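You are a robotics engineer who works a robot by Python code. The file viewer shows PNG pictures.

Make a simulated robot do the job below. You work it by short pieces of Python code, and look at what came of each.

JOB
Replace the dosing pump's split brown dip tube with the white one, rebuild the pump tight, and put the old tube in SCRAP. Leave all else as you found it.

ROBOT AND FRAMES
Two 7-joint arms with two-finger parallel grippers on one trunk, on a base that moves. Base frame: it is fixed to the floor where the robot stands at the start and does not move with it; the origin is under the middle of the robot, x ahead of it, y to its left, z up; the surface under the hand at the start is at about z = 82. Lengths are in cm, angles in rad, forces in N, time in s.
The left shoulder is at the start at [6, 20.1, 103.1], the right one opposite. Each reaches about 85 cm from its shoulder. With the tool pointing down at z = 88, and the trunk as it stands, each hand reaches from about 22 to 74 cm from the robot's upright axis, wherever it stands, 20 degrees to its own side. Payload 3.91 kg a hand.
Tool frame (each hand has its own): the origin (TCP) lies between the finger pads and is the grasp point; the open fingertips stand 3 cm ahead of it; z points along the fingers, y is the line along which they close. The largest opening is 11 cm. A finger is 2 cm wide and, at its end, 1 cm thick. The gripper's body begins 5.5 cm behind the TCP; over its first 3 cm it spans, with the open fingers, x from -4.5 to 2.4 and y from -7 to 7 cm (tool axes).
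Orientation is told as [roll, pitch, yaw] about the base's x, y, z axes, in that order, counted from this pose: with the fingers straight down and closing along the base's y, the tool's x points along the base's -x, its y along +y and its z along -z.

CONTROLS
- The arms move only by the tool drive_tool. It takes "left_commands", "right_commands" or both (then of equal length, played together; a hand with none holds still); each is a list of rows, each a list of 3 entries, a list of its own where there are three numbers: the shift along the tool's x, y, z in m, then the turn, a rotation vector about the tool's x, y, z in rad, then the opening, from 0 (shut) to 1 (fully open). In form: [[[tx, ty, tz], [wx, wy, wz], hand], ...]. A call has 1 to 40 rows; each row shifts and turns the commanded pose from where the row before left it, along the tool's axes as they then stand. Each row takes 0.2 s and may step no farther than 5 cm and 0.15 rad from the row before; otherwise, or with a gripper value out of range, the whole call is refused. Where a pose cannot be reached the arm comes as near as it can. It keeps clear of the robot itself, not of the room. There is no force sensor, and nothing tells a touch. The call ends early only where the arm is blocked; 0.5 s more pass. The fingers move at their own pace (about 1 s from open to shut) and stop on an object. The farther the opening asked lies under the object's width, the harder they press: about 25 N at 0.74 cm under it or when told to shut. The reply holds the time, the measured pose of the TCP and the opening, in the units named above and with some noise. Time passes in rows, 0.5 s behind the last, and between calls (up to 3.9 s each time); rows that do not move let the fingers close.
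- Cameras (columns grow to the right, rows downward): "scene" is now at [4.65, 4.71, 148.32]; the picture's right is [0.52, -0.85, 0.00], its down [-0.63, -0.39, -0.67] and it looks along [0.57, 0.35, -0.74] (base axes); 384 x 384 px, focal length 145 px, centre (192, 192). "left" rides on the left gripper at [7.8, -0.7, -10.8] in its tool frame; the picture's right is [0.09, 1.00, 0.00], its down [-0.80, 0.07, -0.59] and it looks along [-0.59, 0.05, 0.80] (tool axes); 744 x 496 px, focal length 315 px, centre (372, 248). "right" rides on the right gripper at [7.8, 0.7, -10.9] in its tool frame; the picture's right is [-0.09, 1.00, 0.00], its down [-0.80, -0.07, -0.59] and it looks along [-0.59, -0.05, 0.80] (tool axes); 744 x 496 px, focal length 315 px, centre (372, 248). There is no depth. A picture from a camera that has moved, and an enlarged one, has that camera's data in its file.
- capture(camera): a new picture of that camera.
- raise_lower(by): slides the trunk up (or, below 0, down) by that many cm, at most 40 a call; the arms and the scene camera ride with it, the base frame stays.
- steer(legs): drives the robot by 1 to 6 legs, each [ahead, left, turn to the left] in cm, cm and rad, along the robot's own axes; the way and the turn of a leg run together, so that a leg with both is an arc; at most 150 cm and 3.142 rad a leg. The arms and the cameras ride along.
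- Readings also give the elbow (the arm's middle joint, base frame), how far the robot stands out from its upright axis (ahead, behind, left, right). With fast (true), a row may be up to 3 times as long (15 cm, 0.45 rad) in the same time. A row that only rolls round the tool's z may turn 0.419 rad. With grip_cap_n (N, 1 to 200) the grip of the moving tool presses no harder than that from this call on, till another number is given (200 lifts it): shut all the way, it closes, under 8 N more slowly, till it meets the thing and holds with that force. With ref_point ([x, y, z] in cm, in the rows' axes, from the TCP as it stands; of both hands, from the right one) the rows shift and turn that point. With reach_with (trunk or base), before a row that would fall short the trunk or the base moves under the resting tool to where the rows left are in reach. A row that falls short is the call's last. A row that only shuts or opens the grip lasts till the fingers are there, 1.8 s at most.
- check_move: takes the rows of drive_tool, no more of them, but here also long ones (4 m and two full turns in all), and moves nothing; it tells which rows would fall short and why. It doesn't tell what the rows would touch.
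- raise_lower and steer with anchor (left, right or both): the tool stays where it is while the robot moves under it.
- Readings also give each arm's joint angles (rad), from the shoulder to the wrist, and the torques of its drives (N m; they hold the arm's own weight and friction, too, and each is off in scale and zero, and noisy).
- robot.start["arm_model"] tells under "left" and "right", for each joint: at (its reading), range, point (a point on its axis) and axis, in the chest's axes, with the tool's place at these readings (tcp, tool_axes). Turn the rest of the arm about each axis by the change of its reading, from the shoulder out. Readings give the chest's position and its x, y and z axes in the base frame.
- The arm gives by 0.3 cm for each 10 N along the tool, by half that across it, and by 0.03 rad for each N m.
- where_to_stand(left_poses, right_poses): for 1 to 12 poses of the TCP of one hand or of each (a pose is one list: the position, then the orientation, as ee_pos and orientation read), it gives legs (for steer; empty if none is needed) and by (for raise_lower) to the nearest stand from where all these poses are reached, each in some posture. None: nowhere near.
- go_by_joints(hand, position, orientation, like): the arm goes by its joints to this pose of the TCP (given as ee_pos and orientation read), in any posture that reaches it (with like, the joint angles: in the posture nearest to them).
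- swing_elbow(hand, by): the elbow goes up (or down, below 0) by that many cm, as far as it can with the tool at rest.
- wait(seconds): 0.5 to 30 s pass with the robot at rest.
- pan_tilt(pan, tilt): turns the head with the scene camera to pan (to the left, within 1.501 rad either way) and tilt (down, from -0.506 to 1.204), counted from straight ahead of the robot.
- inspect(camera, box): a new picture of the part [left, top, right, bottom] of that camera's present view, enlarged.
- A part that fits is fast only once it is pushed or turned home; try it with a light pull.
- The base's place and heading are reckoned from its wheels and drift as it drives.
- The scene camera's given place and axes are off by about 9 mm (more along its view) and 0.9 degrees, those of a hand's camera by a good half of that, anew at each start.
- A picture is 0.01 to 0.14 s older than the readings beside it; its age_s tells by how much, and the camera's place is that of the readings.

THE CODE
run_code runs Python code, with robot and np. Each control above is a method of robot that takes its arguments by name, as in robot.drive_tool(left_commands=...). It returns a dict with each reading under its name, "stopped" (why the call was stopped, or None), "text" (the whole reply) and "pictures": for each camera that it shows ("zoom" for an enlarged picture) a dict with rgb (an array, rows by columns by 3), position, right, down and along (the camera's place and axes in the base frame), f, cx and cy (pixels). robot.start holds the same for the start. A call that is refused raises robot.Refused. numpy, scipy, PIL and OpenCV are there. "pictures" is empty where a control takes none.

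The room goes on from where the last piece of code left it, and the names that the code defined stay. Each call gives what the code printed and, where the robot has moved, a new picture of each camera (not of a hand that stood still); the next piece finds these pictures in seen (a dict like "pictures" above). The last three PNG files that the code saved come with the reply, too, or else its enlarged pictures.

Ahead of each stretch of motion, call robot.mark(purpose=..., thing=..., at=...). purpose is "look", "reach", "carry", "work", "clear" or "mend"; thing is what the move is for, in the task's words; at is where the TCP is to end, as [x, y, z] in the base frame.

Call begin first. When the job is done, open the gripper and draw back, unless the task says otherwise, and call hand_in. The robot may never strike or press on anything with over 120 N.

Request:
begin()

```text
The code runs in /workdir/runs/start0.
t: 0.0
left_ee_pos: [32.87, 37.41, 113.06]
left_orientation: [0.0, 0.0, 0.001]
left_finger_gap: 11.02
left_joint angles: [0.105, -0.115, -0.093, 1.653, -0.354, 1.532, -0.195]
left_joint torques: [-1.76, -4.75, 2.33, -5.58, -0.07, -0.01, -0.05]
left_elbow: [2.16, 30.96, 134.73]
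right_ee_pos: [37.86, 0.71, 121.73]
right_orientation: [-0.002, 0.0, 0.0]
right_finger_gap: 10.98
right_joint angles: [-1.054, 0.464, -0.401, 1.157, -0.098, 1.773, 0.661]
right_joint torques: [-2.26, -8.4, 0.61, -4.03, 0.0, -0.07, 0.01]
right_elbow: [13.6, -18.0, 135.97]
trunk travel left (down, up): [-47.5, 11.5]
robot x, y, heading: [-0.08, -0.05, -0.002]
stands out: [43.0, 28.7, 44.4, 29.5]
chest position: [0.15, 0.1, 103.09]
chest axes: [[1.0, 0.0, -0.0011], [0.0, 1.0, -0.0009], [0.0011, 0.0009, 1.0]]
head pan, tilt: [0.55, 0.831]
at 0 s; pictures: scene, right, left
```

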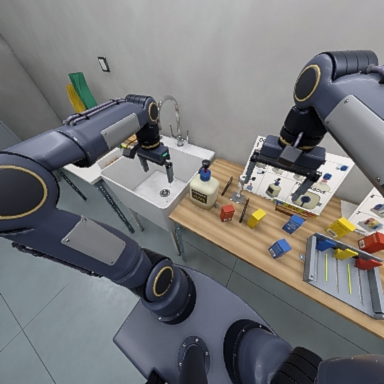

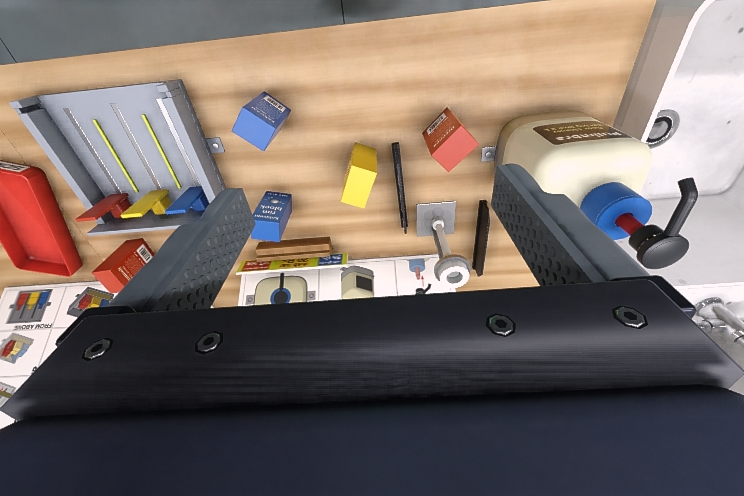

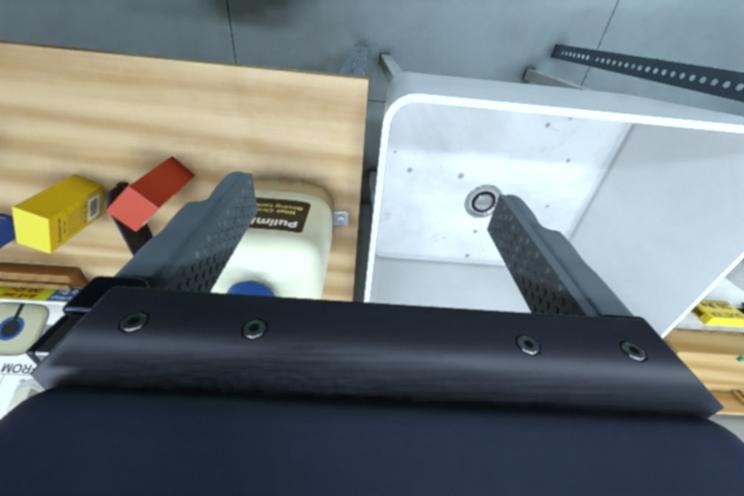

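```python
import numpy as np, cv2
from PIL import Image
print(robot.start.keys())
print(robot.start['text'])
print(robot.start['arm_model'])
def save(p,name):
    Image.fromarray(np.asarray(p['rgb']).astype(np.uint8)).save(name)
r=robot.inspect(camera='scene',box=[180,140,280,240]); print(r['text']); save(r['pictures']['zoom'],'a.png')
r=robot.inspect(camera='scene',box=[240,120,360,240]); save(r['pictures']['zoom'],'b.png')
r=robot.inspect(camera='scene',box=[284,190,384,320]); save(r['pictures']['zoom'],'c.png')
```

```text
dict_keys(['stopped', 'text', 't', 'left_ee_pos', 'left_orientation', 'left_finger_gap', 'left_joint angles', 'left_joint torques', 'left_elbow', 'right_ee_pos', 'right_orientation', 'right_finger_gap', 'right_joint angles', 'right_joint torques', 'right_elbow', 'trunk travel left (down, up)', 'robot x, y, heading', 'stands out', 'chest position', 'chest axes', 'head pan, tilt', 'pictures', 'arm_model'])
t: 0.0
left_ee_pos: [32.87, 37.41, 113.06]
left_orientation: [0.0, 0.0, 0.001]
left_finger_gap: 11.02
left_joint angles: [0.105, -0.115, -0.093, 1.653, -0.354, 1.532, -0.195]
left_joint torques: [-1.76, -4.75, 2.33, -5.58, -0.07, -0.01, -0.05]
left_elbow: [2.16, 30.96, 134.73]
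right_ee_pos: [37.86, 0.71, 121.73]
right_orientation: [-0.002, 0.0, 0.0]
right_finger_gap: 10.98
right_joint angles: [-1.054, 0.464, -0.401, 1.157, -0.098, 1.773, 0.661]
right_joint torques: [-2.26, -8.4, 0.61, -4.03, 0.0, -0.07, 0.01]
right_elbow: [13.6, -18.0, 135.97]
trunk travel left (down, up): [-47.5, 11.5]
robot x, y, heading: [-0.08, -0.05, -0.002]
stands out: [43.0, 28.7, 44.4, 29.5]
chest position: [0.15, 0.1, 103.09]
chest axes: [[1.0, 0.0, -0.0011], [0.0, 1.0, -0.0009], [0.0011, 0.0009, 1.0]]
head pan, tilt: [0.55, 0.831]
{'left': {'at': [0.10507, -0.11484, -0.09233, 1.65352, -0.35378, 1.53292, -0.196], 'range': [[-2.25147, 2.25147], [-1.46608, 2.05949], [-2.56563, 2.56563], [0.03491, 2.6529], [-2.86234, 2.86234], [-2.00713, 2.00713], [-3.00197, 3.00197]], 'point': [[5.9, 14.55, -15.08], [5.89, 20.05, 0.05], [4.72, 23.38, 9.55], [2.0, 31.16, 31.73], [11.79, 33.1, 31.37], [32.59, 37.23, 30.6], [32.6, 37.23, 23.6]], 'axis': [[-0.001, 0.3421, 0.9397], [-0.1044, 0.9345, -0.3403], [0.1149, -0.3286, -0.9375], [-0.195, 0.9179, -0.3456], [-0.9802, -0.1946, 0.0363], [-0.1947, 0.9809, 0.0007], [-0.0014, -0.0009, 1.0]], 'slides': [False, False, False, False, False, False, False], 'tcp': [32.62, 37.25, 10.1], 'tool_axes': [[-1.0, 0.0001, -0.0014], [0.0001, 1.0, 0.0009], [0.0014, 0.0009, -1.0]]}, 'right': {'at': [-1.054, 0.46373, -0.4016, 1.15698, -0.09826, 1.77343, 0.66165], 'range': [[-2.25147, 2.25147], [-1.46608, 2.05949], [-2.56563, 2.56563], [0.03491, 2.6529], [-2.86234, 2.86234], [-2.00713, 2.00713], [-3.00197, 3.00197]], 'point': [[5.9, -14.7, -15.1], [5.89, -20.23, 0.01], [8.12, -19.64, 9.89], [13.32, -18.28, 32.93], [21.03, -12.27, 34.95], [37.42, 0.51, 39.25], [37.43, 0.51, 32.25]], 'axis': [[0.001, 0.3437, -0.9391], [-0.8696, 0.464, 0.1689], [0.2199, 0.0578,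 0.9738], [-0.6276, 0.7726, 0.0959], [0.7722, 0.6021, 0.2028], [-0.6149, 0.7886, -0.0002], [0.0014, 0.0009, -1.0]], 'slides': [False, False, False, False, False, False, False], 'tcp': [37.44, 0.53, 18.75], 'tool_axes': [[-1.0, -0.0005, -0.0014], [-0.0005, 1.0, 0.0009], [0.0014, 0.0009, -1.0]]}}
3.84 times; it has an f, cx and cy of its own
at 0 s; pictures: a.png, b.png, c.png
```

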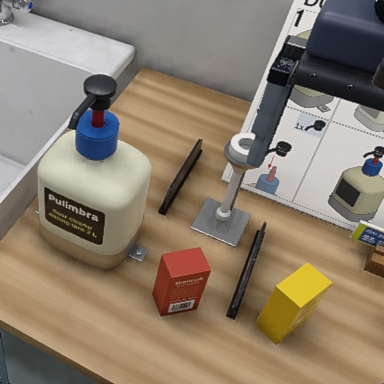

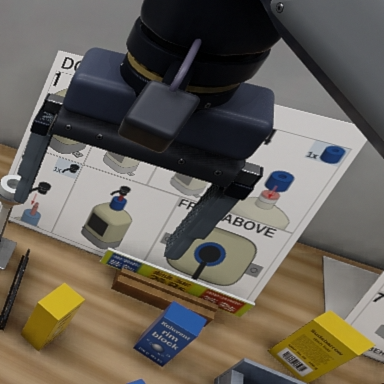

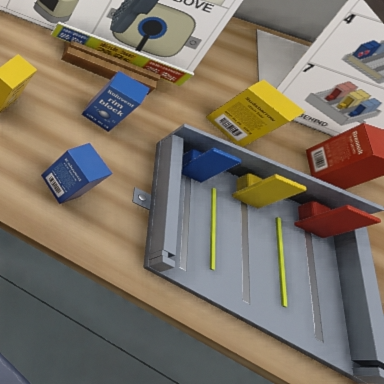

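```python
r=robot.inspect(camera='right',box=[380,160,530,310]); save(r['pictures']['zoom'],'a.png'); print(r['pictures']['zoom']['rgb'].shape)
r=robot.inspect(camera='right',box=[490,90,720,290]); save(r['pictures']['zoom'],'b.png')
r=robot.inspect(camera='right',box=[0,150,240,400]); save(r['pictures']['zoom'],'c.png')
```

```text
(496, 744, 3)
at 0 s; pictures: a.png, b.png, c.png
```

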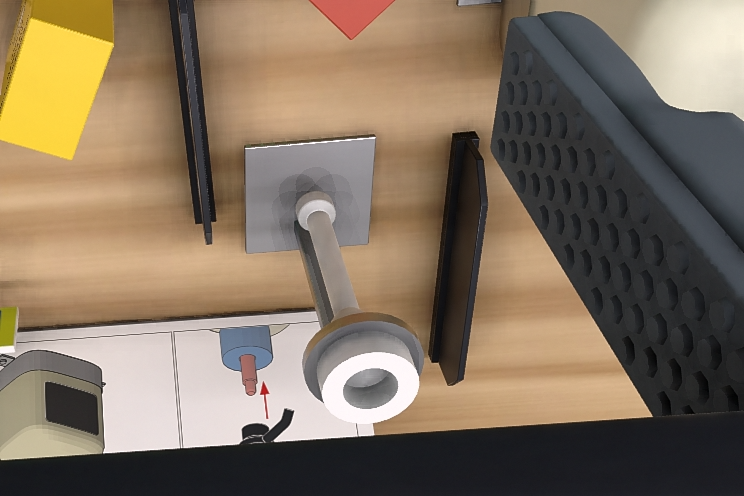

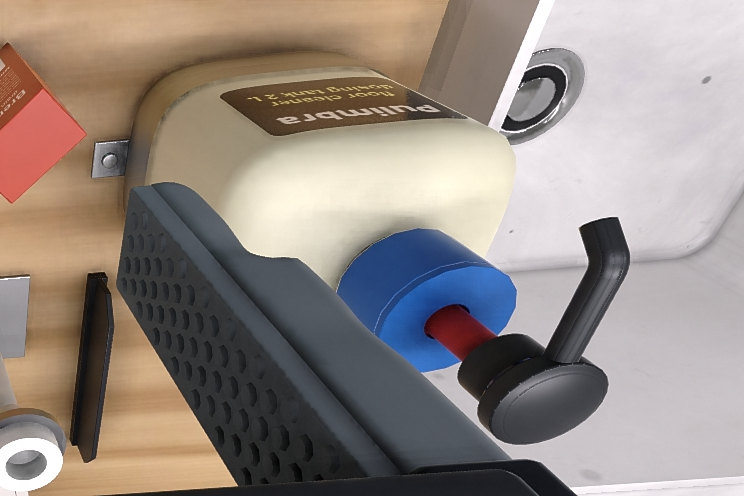

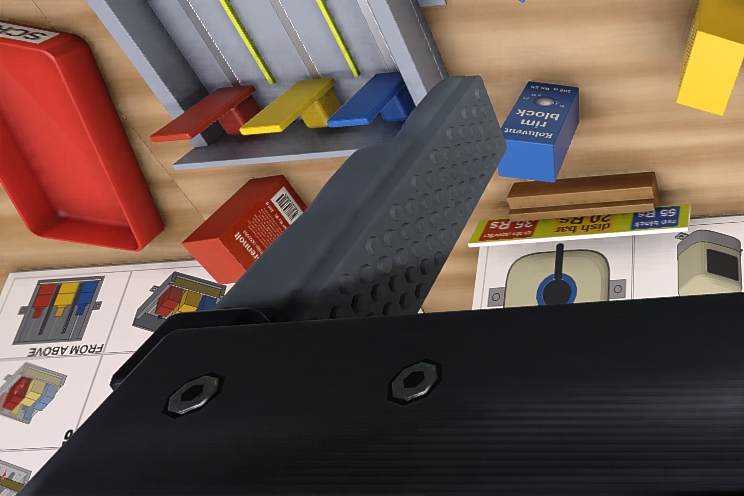

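```python
def ray(p,u,v):
    d=np.array(p['along'])+np.array(p['right'])*(u-p['cx'])/p['f']+np.array(p['down'])*(v-p['cy'])/p['f']
    return np.array(p['position'],float), d/np.linalg.norm(d)
def onz(p,u,v,z):
    o,d=ray(p,u,v); return o+d*(z-o[2])/d[2]
def tri(obs):
    A=np.zeros((3,3));b=np.zeros(3);rs=[]
    for p,u,v in obs:
        o,d=ray(p,u,v);M=np.eye(3)-np.outer(d,d);A+=M;b+=M@o;rs.append((o,M))
    x=np.linalg.solve(A,b)
    return x.round(2),[round(float(np.linalg.norm(M@(x-o))),2) for o,M in rs]
def proj(p,X):
    d=np.array(X,float)-np.array(p['position']);z=d@np.array(p['along'])
    return (round(p['cx']+p['f']*(d@np.array(p['right']))/z,1), round(p['cy']+p['f']*(d@np.array(p['down']))/z,1))
S0=robot.start['pictures']
sc,rt,lf=S0['scene'],S0['right'],S0['left']
for k in S0: print(k,{a:b for a,b in S0[k].items() if a!='rgb'})
za=robot.inspect(camera='scene',box=[180,140,280,240])['pictures']['zoom']
zr1=robot.inspect(camera='right',box=[380,160,530,310])['pictures']['zoom']
zr2=robot.inspect(camera='right',box=[490,90,720,290])['pictures']['zoom']
print('head top',tri([(za,100,85),(zr2,545,402)]))
print('white top',tri([(za,243,143),(zr1,370,386)]))
print('bolt',tri([(za,138,252),(zr2,110,160)]))
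print('spout tip',tri([(za,73,126),(zr2,600,222)]))
print('stand corner',tri([(za,191,228),(zr1,375,136)]),tri([(za,236,245),(zr1,245,147)]))
print('scrap', [onz(rt,u,v,84).round(1) for u,v in [(0,163),(42,168),(82,265),(72,275),(10,268)]])
print('sheet', [onz(sc,u,v,82).round(1) for u,v in [(240,188),(320,216)]])
print('bench front', [onz(sc,u,v,82).round(1) for u,v in [(168,217),(384,340)]])
```

```text
scene {'position': array([  4.65,   4.71, 148.32]), 'right': array([ 5.227e-01, -8.525e-01,  2.000e-04]), 'down': array([-0.6306, -0.3868, -0.6728]), 'along': array([ 0.5737,  0.3516, -0.7398]), 'f': 145.4, 'cx': 192.0, 'cy': 192.0, 'age_s': 0.021}
right {'position': array([ 30.02,   1.39, 132.45]), 'right': array([ 0.0874,  0.9962, -0.0013]), 'down': array([ 0.8022, -0.0697,  0.5929]), 'along': array([ 0.5906, -0.0529, -0.8052]), 'f': 314.9, 'cx': 372.0, 'cy': 248.0, 'age_s': 0.028}
left {'position': array([ 25.16,  36.77, 123.83]), 'right': array([-8.840e-02,  9.961e-01, -2.000e-04]), 'down': array([0.8012, 0.0712, 0.5942]), 'along': array([ 0.5919,  0.0524, -0.8043]), 'f': 314.9, 'cx': 372.0, 'cy': 248.0, 'age_s': 0.038}
head top (array([ 48.67,  24.93, 111.99]), [1.02, 1.02])
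white top (array([ 54.37,   9.31, 106.81]), [1.14, 1.14])
bolt (array([46.33, 16.16, 91.88]), [0.89, 0.89])
spout tip (array([ 42.36,  24.44, 111.14]), [1.02, 1.02])
stand corner (array([51.65, 11.73, 94.07]), [0.79, 0.79]) (array([50.37,  6.05, 96.16]), [0.67, 0.67])
scrap [array([ 43.6, -59.5,  84. ]), array([ 45. , -53.4,  84. ]), array([ 64.8, -59.7,  84. ]), array([ 67.1, -63.5,  84. ]), array([ 64.2, -74.7,  84. ])]
sheet [array([74.9, 12.1, 82. ]), array([ 77.1, -31.4,  82. ])]
bench front [array([34. , 37.7, 82. ]), array([ 33.6, -49.7,  82. ])]
at 0 s; pictures: 008_zoom.png, 009_zoom.png, 010_zoom.png
```

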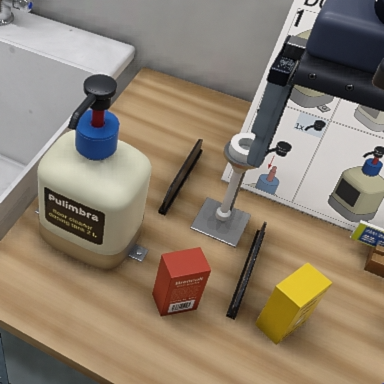

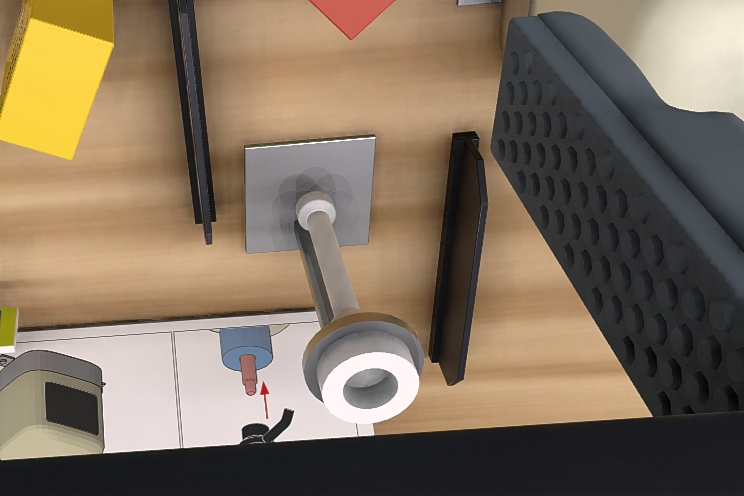

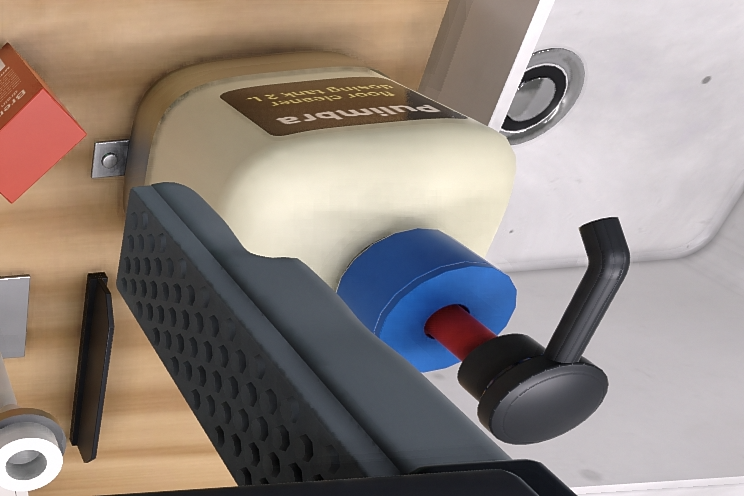

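```python
zl1=robot.inspect(camera='left',box=[0,130,240,290])['pictures']['zoom']; save(zl1,'a.png')
zr3=robot.inspect(camera='right',box=[320,90,530,230])['pictures']['zoom']; save(zr3,'b.png')
zl2=robot.inspect(camera='left',box=[190,160,400,300])['pictures']['zoom']; save(zl2,'c.png')
```

```text
at 0 s; pictures: a.png, b.png, c.png
```

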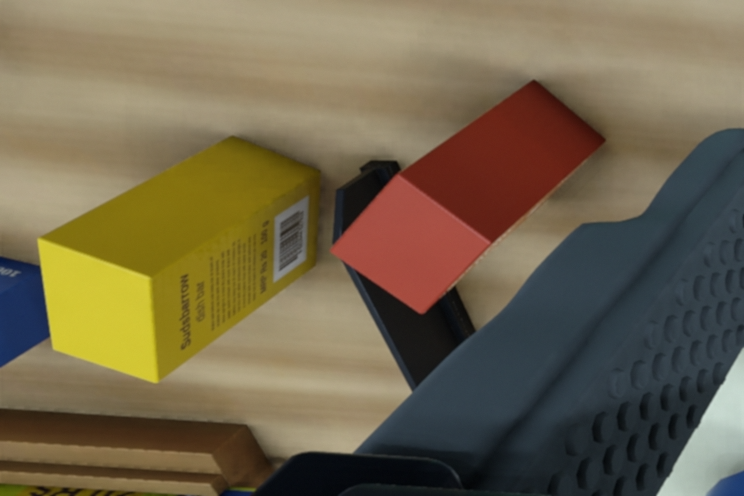

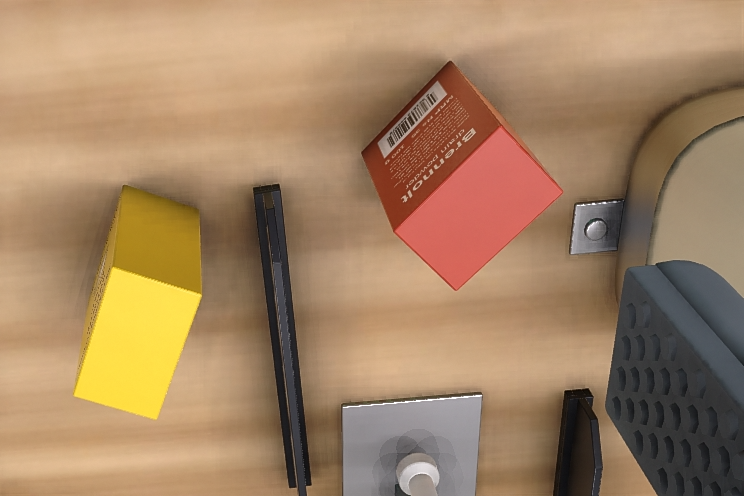

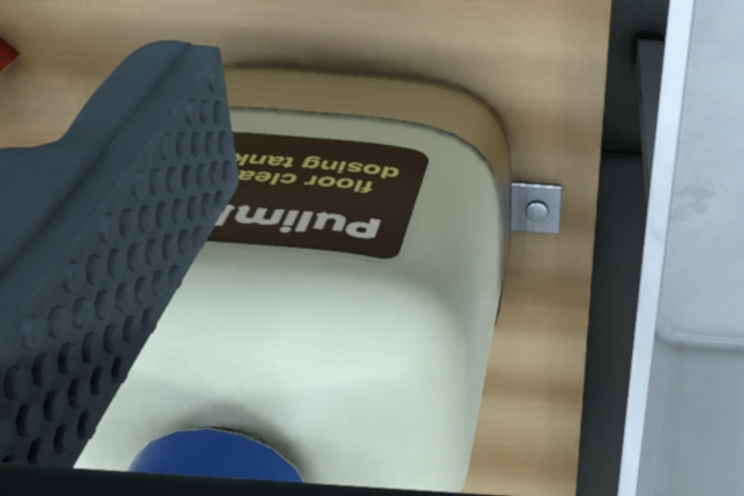

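```python
print('red top near',tri([(zl1,399,173),(zr3,500,126)]))
print('red top left',tri([(zl1,491,242),(zr3,563,191)]))
print('red top far',tri([(zl1,424,314),(zr3,457,290)]))
print('red top right',tri([(zl1,331,250),(zr3,394,232)]))
print('red bottom near',tri([(zl1,534,80),(zr3,451,61)]))
print('yel top',tri([(zl1,38,239),(zr3,113,267)]),tri([(zl1,152,277),(zr3,201,294)]),tri([(zl1,158,383),(zr3,156,418)]))
print('yel bot',tri([(zl1,232,136),(zr3,124,185)]),tri([(zl1,320,171),(zr3,200,209)]))
for z in (82,82.5):
    print(z,'bolts',onz(zr3,596,229,z+.4).round(2),onz(zl2,537,211,z+.4).round(2), onz(za,138,252,z+.4).round(2))
    print('stand',[onz(zr1,u,v,z+.3).round(2) for u,v in [(245,147),(375,136),(369,243),(246,252)]])
```

```text
red top near (array([42.19, 11.49, 91.96]), [0.3, 0.3])
red top left (array([44.67, 13.94, 92.06]), [0.32, 0.32])
red top far (array([48.18, 10.34, 92.03]), [0.34, 0.34])
red top right (array([45.64,  7.87, 92.  ]), [0.27, 0.27])
red bottom near (array([42.13, 11.54, 82.75]), [0.37, 0.37])
yel top (array([46.08, -2.69, 92.02]), [0.29, 0.29]) (array([47.49,  0.54, 91.92]), [0.29, 0.29]) (array([52.71, -1.73, 91.99]), [0.3, 0.3])
yel bot (array([46.05, -2.68, 82.64]), [0.33, 0.33]) (array([47.4 ,  0.62, 82.73]), [0.34, 0.34])
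82 bolts [49.65 18.5  82.4 ] [50.66 34.34 82.4 ] [53.97 19.08 82.4 ]
stand [array([57.83,  6.92, 82.3 ]), array([57.76, 13.9 , 82.3 ]), array([64.73, 14.04, 82.3 ]), array([64.74,  6.95, 82.3 ])]
82.5 bolts [49.46 18.33 82.9 ] [50.35 34.37 82.9 ] [53.6  18.97 82.9 ]
stand [array([57.55,  6.86, 82.8 ]), array([57.49, 13.78, 82.8 ]), array([64.38, 13.91, 82.8 ]), array([64.4,  6.9, 82.8])]
at 0 s; pictures: none, as the robot has not moved
```

```python
from scipy.spatial.transform import Rotation as Rot, Slerp
R0=np.diag([-1.,1.,-1.])
def RPY(r,p,y): return Rot.from_euler('xyz',[r,p,y]).as_matrix()@R0
def toRPY(R): return Rot.from_matrix(R@R0).as_euler('xyz')
last=dict(robot.start)
cmd={}
def sync(h,r=None,g=None):
    r=r or last
    cmd[h]=[np.array(r[h+'_ee_pos'],float),RPY(*r[h+'_orientation']),cmd[h][2] if (g is None and h in cmd) else (1.0 if g is None else g)]
sync('left');sync('right')
def rows_from(h,poses):
    p,R,g=cmd[h];rows=[]
    for P,Q,G in poses:
        P=np.array(P,float)
        rows.append([(R.T@(P-p)/100).tolist(),Rot.from_matrix(R.T@Q).as_rotvec().tolist(),float(np.clip(G,0,1))])
        p,R=P,Q
    return rows
def seg(a,b,v=3.5,w=0.12,n=None,ease=True):
    (p0,Ra,g0),(p1,Rb,g1)=a,b
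    p0=np.array(p0,float);p1=np.array(p1,float)
    rv=Rot.from_matrix(Ra.T@Rb).as_rotvec()
    k=1.25 if ease else 1
    if n is None: n=max(1,int(np.ceil(k*max(np.linalg.norm(p1-p0)/v,np.linalg.norm(rv)/w)-1e-9)))
    out=[]
    for i in range(1,n+1):
        s=i/n
        if ease: s=0.5*s+0.5*(3*s*s-2*s**3)
        out.append((p0+(p1-p0)*s,Ra@Rot.from_rotvec(rv*s).as_matrix(),g0+(g1-g0)*s))
    return out
def show(r,hands=('left','right')):
    print('t',r['t'],'stopped',r['stopped'])
    for h in hands:
        print(h,r[h+'_ee_pos'],r[h+'_orientation'],'gap',r[h+'_finger_gap'],'cmd',cmd[h][0].round(2),toRPY(cmd[h][1]).round(3),round(cmd[h][2],3))
        print('   q',r[h+'_joint angles'],'tau',r[h+'_joint torques'],'elbow',r[h+'_elbow'])
def drive(left=None,right=None,quiet=False,**kw):
    global last
    P={'left':left,'right':right};P={h:list(v) for h,v in P.items() if v}
    n=max(len(v) for v in P.values())
    for h in P: P[h]+= [P[h][-1]]*(n-len(P[h]))
    for i in range(0,n,40):
        a={h+'_commands':rows_from(h,P[h][i:i+40]) for h in P}
        r=robot.drive_tool(**a,**kw)
        for h in P:
            e=P[h][i:i+40][-1]; cmd[h]=[np.array(e[0],float),e[1],e[2]]
        last=r
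        if r['stopped']: break
    if not quiet or r['stopped']: show(r,tuple(P))
    if r['stopped']: print(r['text'])
    return r
def check(left=None,right=None):
    P={'left':left,'right':right};P={h:list(v) for h,v in P.items() if v}
    n=max(len(v) for v in P.values())
    for h in P: P[h]+= [P[h][-1]]*(n-len(P[h]))
    r=robot.check_move(**{h+'_commands':rows_from(h,P[h]) for h in P}); print(r['text']); return r
def onplane(p,u,v,ax,val):
    o,d=ray(p,u,v); return o+d*(val-o[ax])/d[ax]
print([onz(rt,u,v,82.5).round(1) for u,v in [(452,255),(243,272)]])
print([onplane(sc,258,136,1,y).round(1) for y in (9,10,11,12)])
print('head',onplane(zr2,545,402,1,26.3),onplane(zr2,545,402,0,50))
print('white',onplane(zr1,370,386,1,10.4),onplane(zr1,370,386,0,60))
```

```text
[array([69.8, 13.9, 82.5]), array([ 70.5, -29.3,  82.5])]
[array([ 44.4,   9. , 130.2]), array([ 53.7,  10. , 125.9]), array([ 63. ,  11. , 121.7]), array([ 72.3,  12. , 117.5])]
head [ 49.56724801  26.3        109.56084371] [ 50.          26.85147671 109.054106  ]
white [60.7330056  10.4        98.83903549] [60.         10.1849647  99.64120462]
at 0 s; pictures: none, as the robot has not moved
```

```python
robot.mark(purpose='look',thing='dosing pump instruction sheet',at=[35,-21,119])
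r=drive(right=seg(cmd['right'],([35,-21,119],RPY(0,0,0),1.0)))
z1=robot.inspect(camera='scene',box=[236,128,300,192])['pictures']['zoom']; save(z1,'a.png')
z2=robot.inspect(camera='scene',box=[290,138,360,208])['pictures']['zoom']; save(z2,'b.png')
z3=robot.inspect(camera='scene',box=[236,120,360,244])['pictures']['zoom']; save(z3,'c.png')
```

```text
t 2.6 stopped None
right [34.73, -20.99, 119.11] [-0.002, 0.002, 0.0] gap 10.98 cmd [ 35. -21. 119.] [-0.  0.  0.] 1.0
   q [-0.89, -0.007, -0.499, 1.552, -0.33, 1.728, 0.361] tau [-1.72, -1.03, 1.79, -3.76, -0.02, 0.0, 0.01] elbow [5.97, -31.75, 134.91]
at 3 s; pictures: scene, right, a.png, b.png, c.png
```

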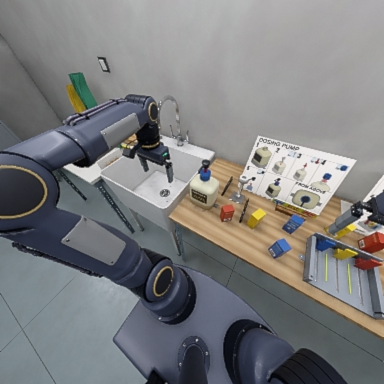

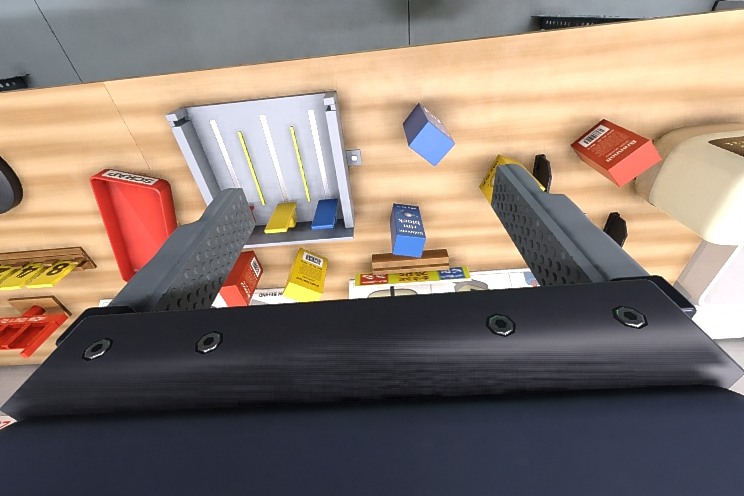

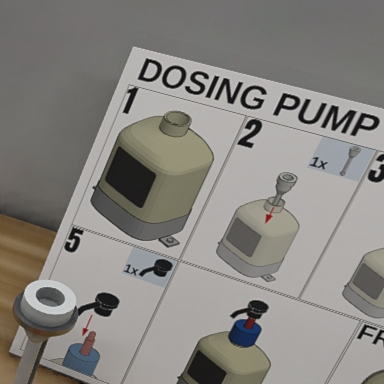

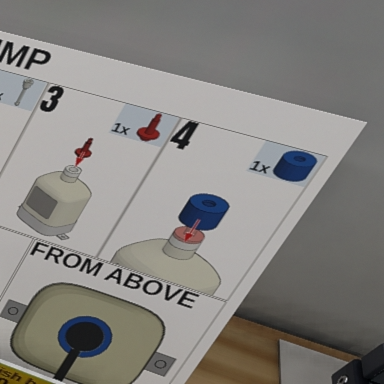

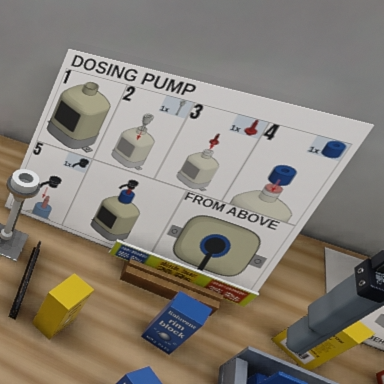

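```python
# mosaic of the scene at 6x
def mosaic(cam,box,tile=(64,64),k=6):
    l,t,rr,b=box
    W=(rr-l)*k;H=(b-t)*k;out=np.zeros((H,W,3),np.float32);wt=np.zeros((H,W,1),np.float32)
    for y in range(t,b,tile[1]):
        for x in range(l,rr,tile[0]):
            x0=min(x,rr-tile[0]);y0=min(y,b-tile[1])
            for rep in range(3):
                z=robot.inspect(camera=cam,box=[x0,y0,x0+tile[0],y0+tile[1]])['pictures']['zoom']['rgb']
                out[(y0-t)*k:(y0-t)*k+z.shape[0],(x0-l)*k:(x0-l)*k+z.shape[1]]+=z
                wt[(y0-t)*k:(y0-t)*k+z.shape[0],(x0-l)*k:(x0-l)*k+z.shape[1]]+=1
    return (out/np.maximum(wt,1)).astype(np.uint8)
M=mosaic('scene',[232,108,360,236])
def z3toM(u,v): return [(236+u*124/384-232)*6,(120+v*124/384-108)*6]
src=np.float32([z3toM(68,49),z3toM(374,125),z3toM(256,301),z3toM(5,214)])
H=cv2.getPerspectiveTransform(src,np.float32([[20,20],[1420,20],[1420,980],[20,980]]))
W=cv2.warpPerspective(M,H,(1440,1000),flags=cv2.INTER_CUBIC)
Image.fromarray(W).save('a.png')
```

```text
at 3 s; pictures: a.png
```

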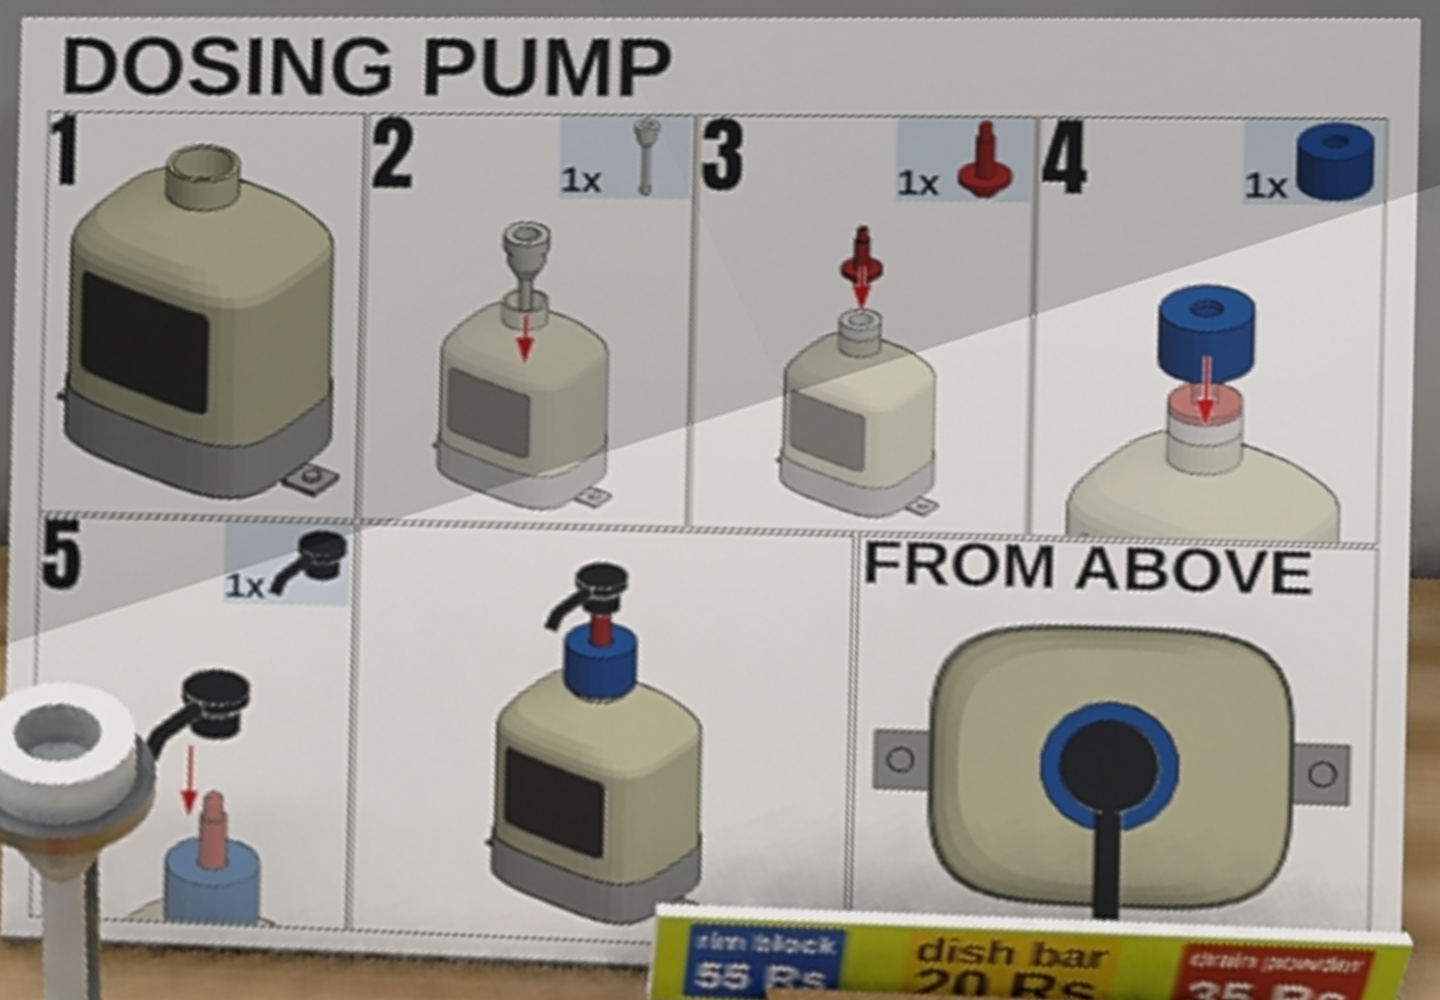

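```python
def ortho(p,z,xr=(25,85),yr=(-80,45),k=10):
    xs=np.arange(xr[1],xr[0],-1/k);ys=np.arange(yr[1],yr[0],-1/k)
    X,Y=np.meshgrid(xs,ys,indexing='ij');D=np.stack([X,Y,np.full_like(X,z)],-1)-np.array(p['position'])
    Z=D@np.array(p['along']);U=p['cx']+p['f']*(D@np.array(p['right']))/Z-.5;V=p['cy']+p['f']*(D@np.array(p['down']))/Z-.5
    im=cv2.remap(np.ascontiguousarray(p['rgb']).astype(np.uint8),U.astype(np.float32),V.astype(np.float32),cv2.INTER_CUBIC)
    for x in range(int(np.ceil(xr[0]/10))*10,xr[1],10):
        v=int((xr[1]-x)*k);cv2.line(im,(0,v),(im.shape[1],v),(0,255,0),1);cv2.putText(im,str(x),(2,v-2),0,.5,(255,0,0),1)
    for y in range(int(np.ceil(yr[0]/10))*10,yr[1],10):
        u=int((yr[1]-y)*k);cv2.line(im,(u,0),(u,im.shape[0]),(0,255,0),1);cv2.putText(im,str(y),(u+2,14),0,.5,(255,0,0),1)
    return im
rt1=seen['right']
Image.fromarray(np.vstack([ortho(rt,82.5),ortho(rt1,82.5)])).save('a.png')
Image.fromarray(ortho(lf,82.5)).save('b.png')
zs=robot.inspect(camera='right',box=[60,150,270,290])['pictures']['zoom']; save(zs,'c.png')
```

```text
at 3 s; pictures: a.png, b.png, c.png
```

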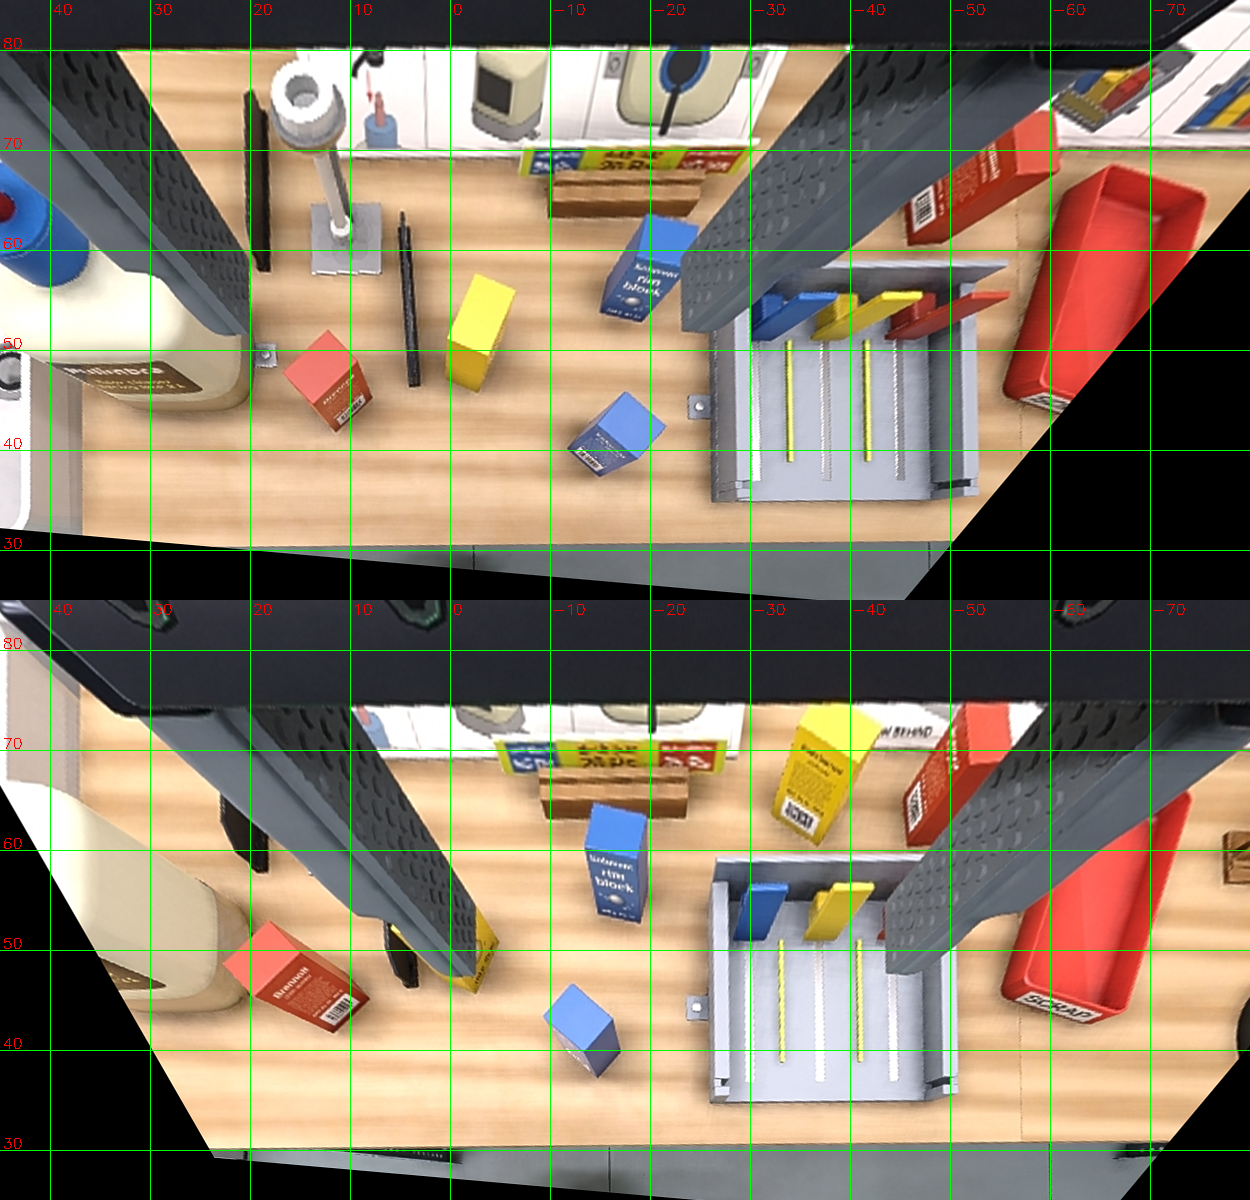

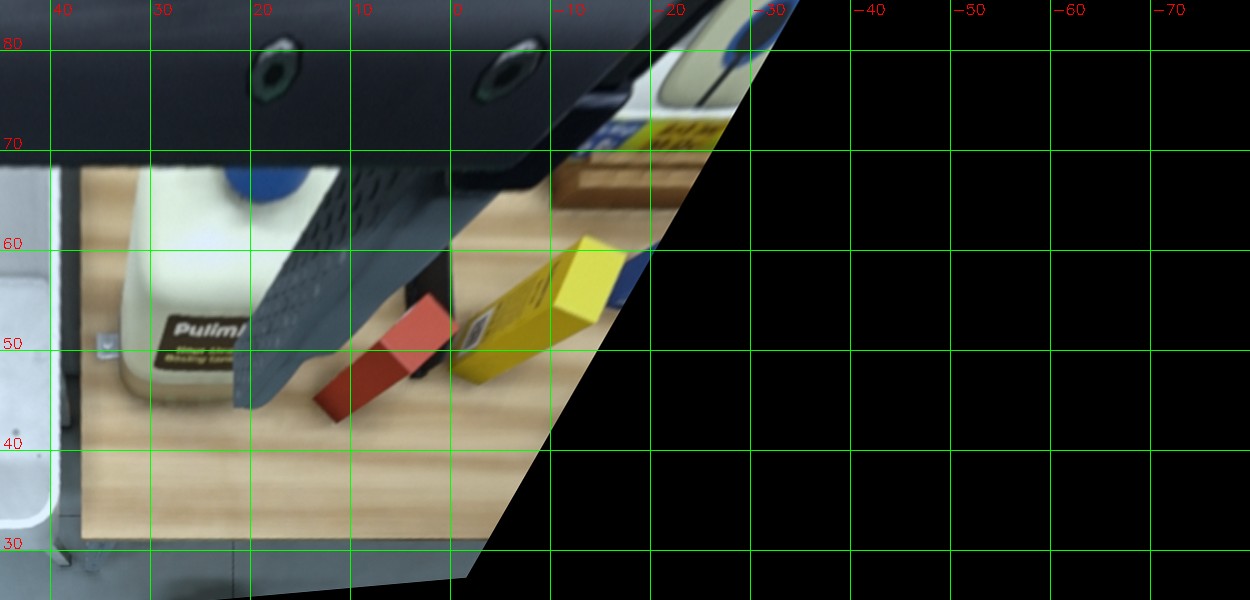

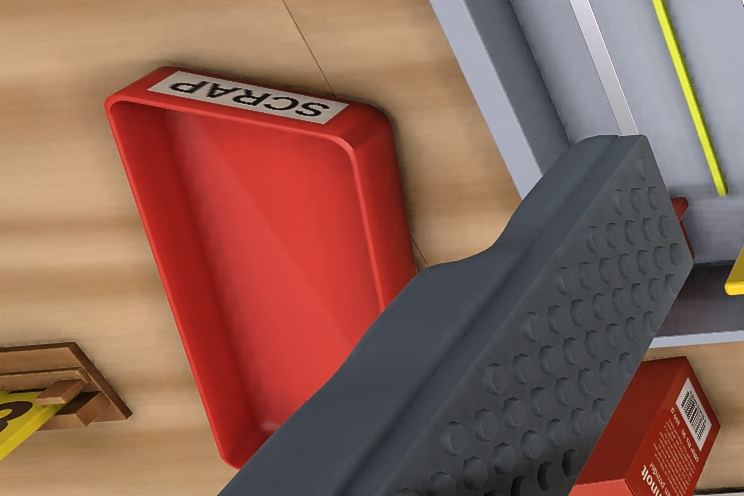

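```python
rs=[robot.capture(camera='left') for i in range(8)]
print(rs[0].keys())
print(rs[0]['text'])
for r in rs: print(r.get('left_ee_pos'),r.get('left_orientation'),r.get('right_ee_pos'),r.get('left_joint torques'),r['pictures']['left']['position'],r['pictures']['left']['along'])
```

```text
dict_keys(['stopped', 'text', 'taken', 'pictures'])
taken
None None None None [ 25.14  36.72 123.88] [ 0.5912  0.0521 -0.8048]
None None None None [ 25.14  36.72 123.88] [ 0.5912  0.0521 -0.8048]
None None None None [ 25.14  36.72 123.88] [ 0.5912  0.0521 -0.8048]
None None None None [ 25.14  36.72 123.88] [ 0.5912  0.0521 -0.8048]
None None None None [ 25.14  36.72 123.88] [ 0.5912  0.0521 -0.8048]
None None None None [ 25.14  36.72 123.88] [ 0.5912  0.0521 -0.8048]
None None None None [ 25.14  36.72 123.88] [ 0.5912  0.0521 -0.8048]
None None None None [ 25.14  36.72 123.88] [ 0.5912  0.0521 -0.8048]
at 3 s; pictures: none, as the robot has not moved
```

```python
def path(a,wps,v=3.5,w=0.12,r=3.0,n=None):
    """polyline through wps (pos,R,g) with rounded corners and eased ends"""
    pts=[(np.array(a[0],float),a[1],a[2])]+[(np.array(p,float),R,g) for p,R,g in wps]
    L=[max(np.linalg.norm(q[0]-p[0]),np.linalg.norm(Rot.from_matrix(p[1].T@q[1]).as_rotvec())*v/w,1e-3) for p,q in zip(pts,pts[1:])]
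    S=np.r_[0,np.cumsum(L)]
    def lin(s):
        i=int(min(max(np.searchsorted(S,s,side='right')-1,0),len(L)-1));t=(s-S[i])/L[i];p,q=pts[i],pts[i+1]
        return p[0]+(q[0]-p[0])*t,p[1]@Rot.from_rotvec(Rot.from_matrix(p[1].T@q[1]).as_rotvec()*t).as_matrix(),p[2]+(q[2]-p[2])*t
    def at(s):
        P,R,G=lin(s)
        for i in range(1,len(pts)-1):
            d=min(r,L[i-1]/2,L[i]/2)
            if abs(s-S[i])<d:
                t=(s-S[i]+d)/(2*d);A=lin(S[i]-d)[0];B=lin(S[i]+d)[0]
                P=(1-t)**2*A+2*t*(1-t)*pts[i][0]+t*t*B
        return P,R,G
    if n is None: n=max(1,int(np.ceil(1.25*S[-1]/v)))
    out=[]
    for i in range(1,n+1):
        s=i/n;s=0.5*s+0.5*(3*s*s-2*s**3);out.append(at(s*S[-1]))
    return out
D0=RPY(0,0,0)
LOG=[]
def keep(cam,name):
    p=robot.capture(camera=cam)['pictures'][cam]; p=dict(p); p['name']=name;p['cam']=cam
    p['ee']=np.array(last[cam+'_ee_pos']) if cam!='scene' else None; p['ori']=last[cam+'_orientation'] if cam!='scene' else None
    LOG.append(p); return p
def zoom(cam,box,name=None):
    z=dict(robot.inspect(camera=cam,box=[int(b) for b in box])['pictures']['zoom']); z['cam']=cam
    if name: save(z,name)
    return z
robot.mark(purpose='reach',thing='pump head',at=[49.8,26.3,118])
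r=drive(left=path(cmd['left'],[([39,33,118],D0,0.85),([49.8,26.3,118],D0,0.65)],r=5))
L1=keep('left','L1')
zL1=zoom('left',[282,90,462,240],'a.png')
```

```text
t 5.1 stopped None
left [49.71, 26.2, 117.95] [0.004, -0.001, 0.004] gap 7.14 cmd [ 49.8  26.3 118. ] [0. 0. 0.] 0.65
   q [-0.106, 0.398, 0.068, 1.037, -0.38, 1.756, 0.112] tau [-3.79, -11.13, 2.37, -5.9, -0.11, 0.06, -0.06] elbow [18.9, 29.31, 132.63]
at 5 s; pictures: scene, left, a.png
```

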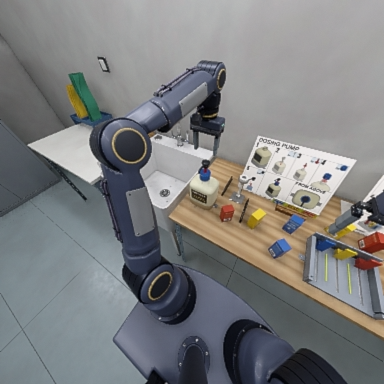

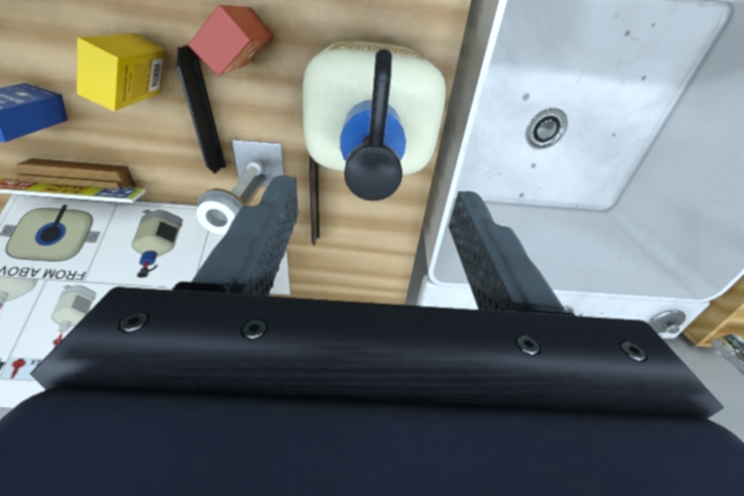

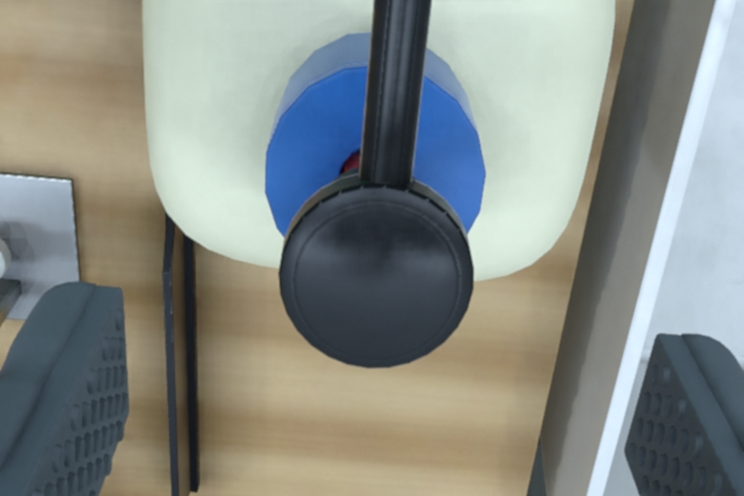

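```python
def toolray(p,ee,ori,u,v):
    R=RPY(*ori);o,d=ray(p,u,v);return R.T@(o-np.array(ee)),R.T@d
for u,v in [(122,289),(129,410),(657,335),(625,450)]:
    o,d=toolray(zL1,L1['ee'],L1['ori'],u,v);print(o.round(2),(o+d*(3-o[2])/d[2]).round(2))
print('head top',tri([(zL1,377,280),(zr2,545,402)]))
print('white top',tri([(L1,216,217),(zr1,370,386)]))
zb=zoom('left',[180,130,300,250],'a.png')
zc=zoom('left',[60,0,300,160],'b.png')
zd=zoom('left',[290,30,460,145],'c.png')
```

```text
[  7.82  -0.7  -10.89] [ 1.44 -3.71  3.  ]
[  7.82  -0.7  -10.89] [-0.55 -3.71  3.  ]
[  7.82  -0.7  -10.89] [1.4  4.04 3.  ]
[  7.82  -0.7  -10.89] [-0.59  4.03  3.  ]
head top (array([ 49.94,  26.43, 109.45]), [0.23, 0.23])
white top (array([60.78, 10.31, 99.1 ]), [0.22, 0.22])
at 5 s; pictures: a.png, b.png, c.png
```

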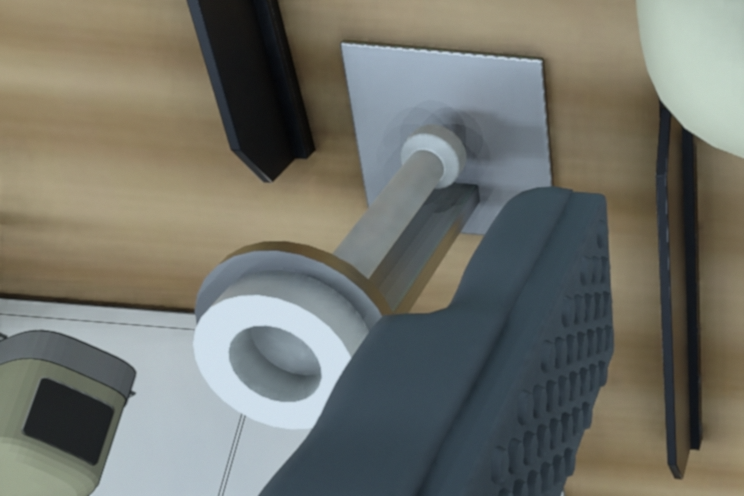

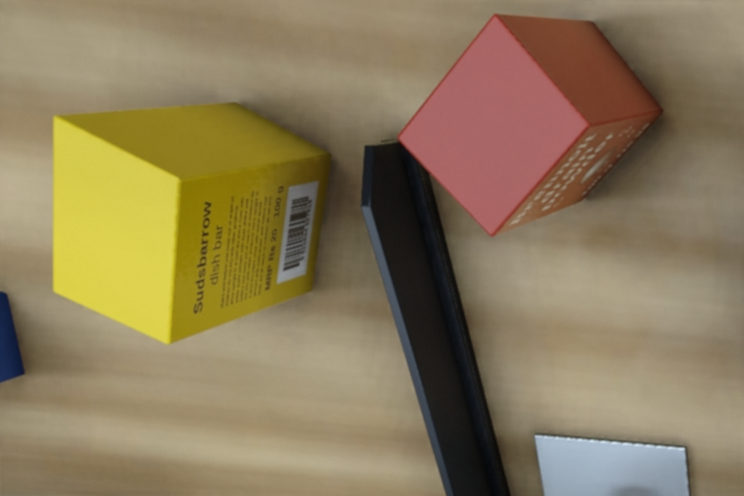

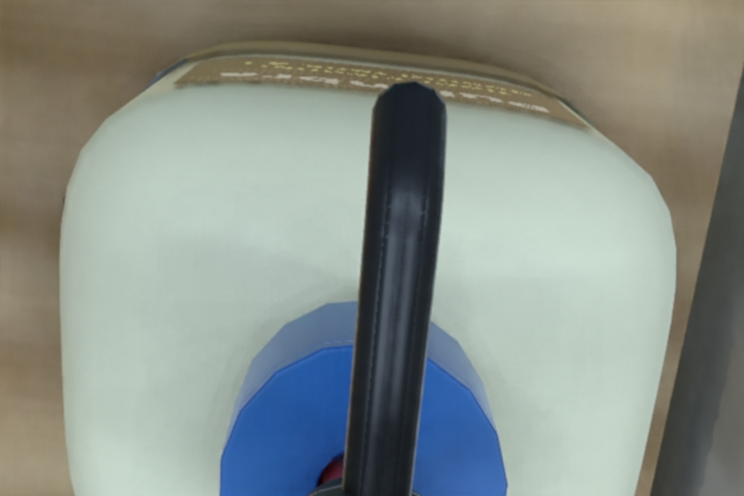

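```python
from scipy.optimize import least_squares
def camR(p): 
    M=np.array([p['right'],p['down'],p['along']],float).T;U,_,Vt=np.linalg.svd(M);return U@Vt
# nominal mounts from the start
NOM={}
for h in ('left','right'):
    R=RPY(*robot.start[h+'_orientation']);p=S0[h]
    NOM[h]=(R.T@(np.array(p['position'])-np.array(robot.start[h+'_ee_pos'])),R.T@camR(p))
    print(h,NOM[h][0].round(3),NOM[h][1].round(3).tolist())
def toolpose(p,h):
    R=camR(p)@NOM[h][1].T;return np.array(p['position'])-R@NOM[h][0],R
OBS=[]  # (point name, view name, cam, pic, u, v)
def add(view,cam,pic,d):
    for k,(u,v) in d.items(): OBS.append((k,view,cam,pic,u,v))
add('L0','left',zl1,dict(rn=(399,173),rl=(491,242),rf=(424,314),rr=(331,250),rbn=(534,80),rbl=(606,141),yA=(38,239),yB=(152,277),yC=(158,383),yD=(52,348),ybA=(232,136),ybB=(320,171)))
add('R0','right',zr3,dict(rn=(500,126),rl=(563,191),rf=(457,290),rr=(394,232),rbn=(451,61),yA=(113,267),yB=(201,294),yC=(156,418),yD=(74,395),ybA=(124,185),ybB=(200,209)))
add('L1','left',zc,dict(rn=(497,15),rl=(589,125),rf=(492,236),rr=(398,137),rbn=(592,21),rbl=(663,110),yA=(54,116),yB=(180,179),yC=(168,344),yD=(53,291),ybA=(236,102),ybB=(331,154)))
add('R0','right',zr1,dict(s1=(245,147),s2=(375,136),wt=(370,386)))
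add('L1','left',zb,dict(s1=(342,43),s2=(542,59),wt=(275,362)))
add('R0','right',zr2,dict(ht=(545,402)))
add('L1','left',zL1,dict(ht=(377,280)))
zr4=zoom('right',[540,90,720,210],'a.png')
zr5=zoom('right',[440,140,560,220],'b.png')
FING=[('left',zL1,7.14,1,-1,122,289),('left',zL1,7.14,-1,-1,129,410),('left',zL1,7.14,1,1,657,335),('left',zL1,7.14,-1,1,625,450),
      ('left',zl2,11.02,1,-1,219,47),('left',zl2,11.02,-1,-1,238,192),
      ('right',zr1,10.98,1,1,512,18),('right',zr1,10.98,-1,1,492,148),('right',zs,10.98,1,-1,645,135),('right',zs,10.98,-1,-1,694,258)]
```

```text
left [  7.711  -0.632 -10.77 ] [[0.087, -0.801, -0.592], [0.996, 0.07, 0.052], [0.0, -0.594, 0.804]]
right [  7.84    0.659 -10.721] [[-0.087, -0.802, -0.591], [0.996, -0.071, -0.051], [-0.001, -0.593, 0.805]]
at 5 s; pictures: a.png, b.png
```

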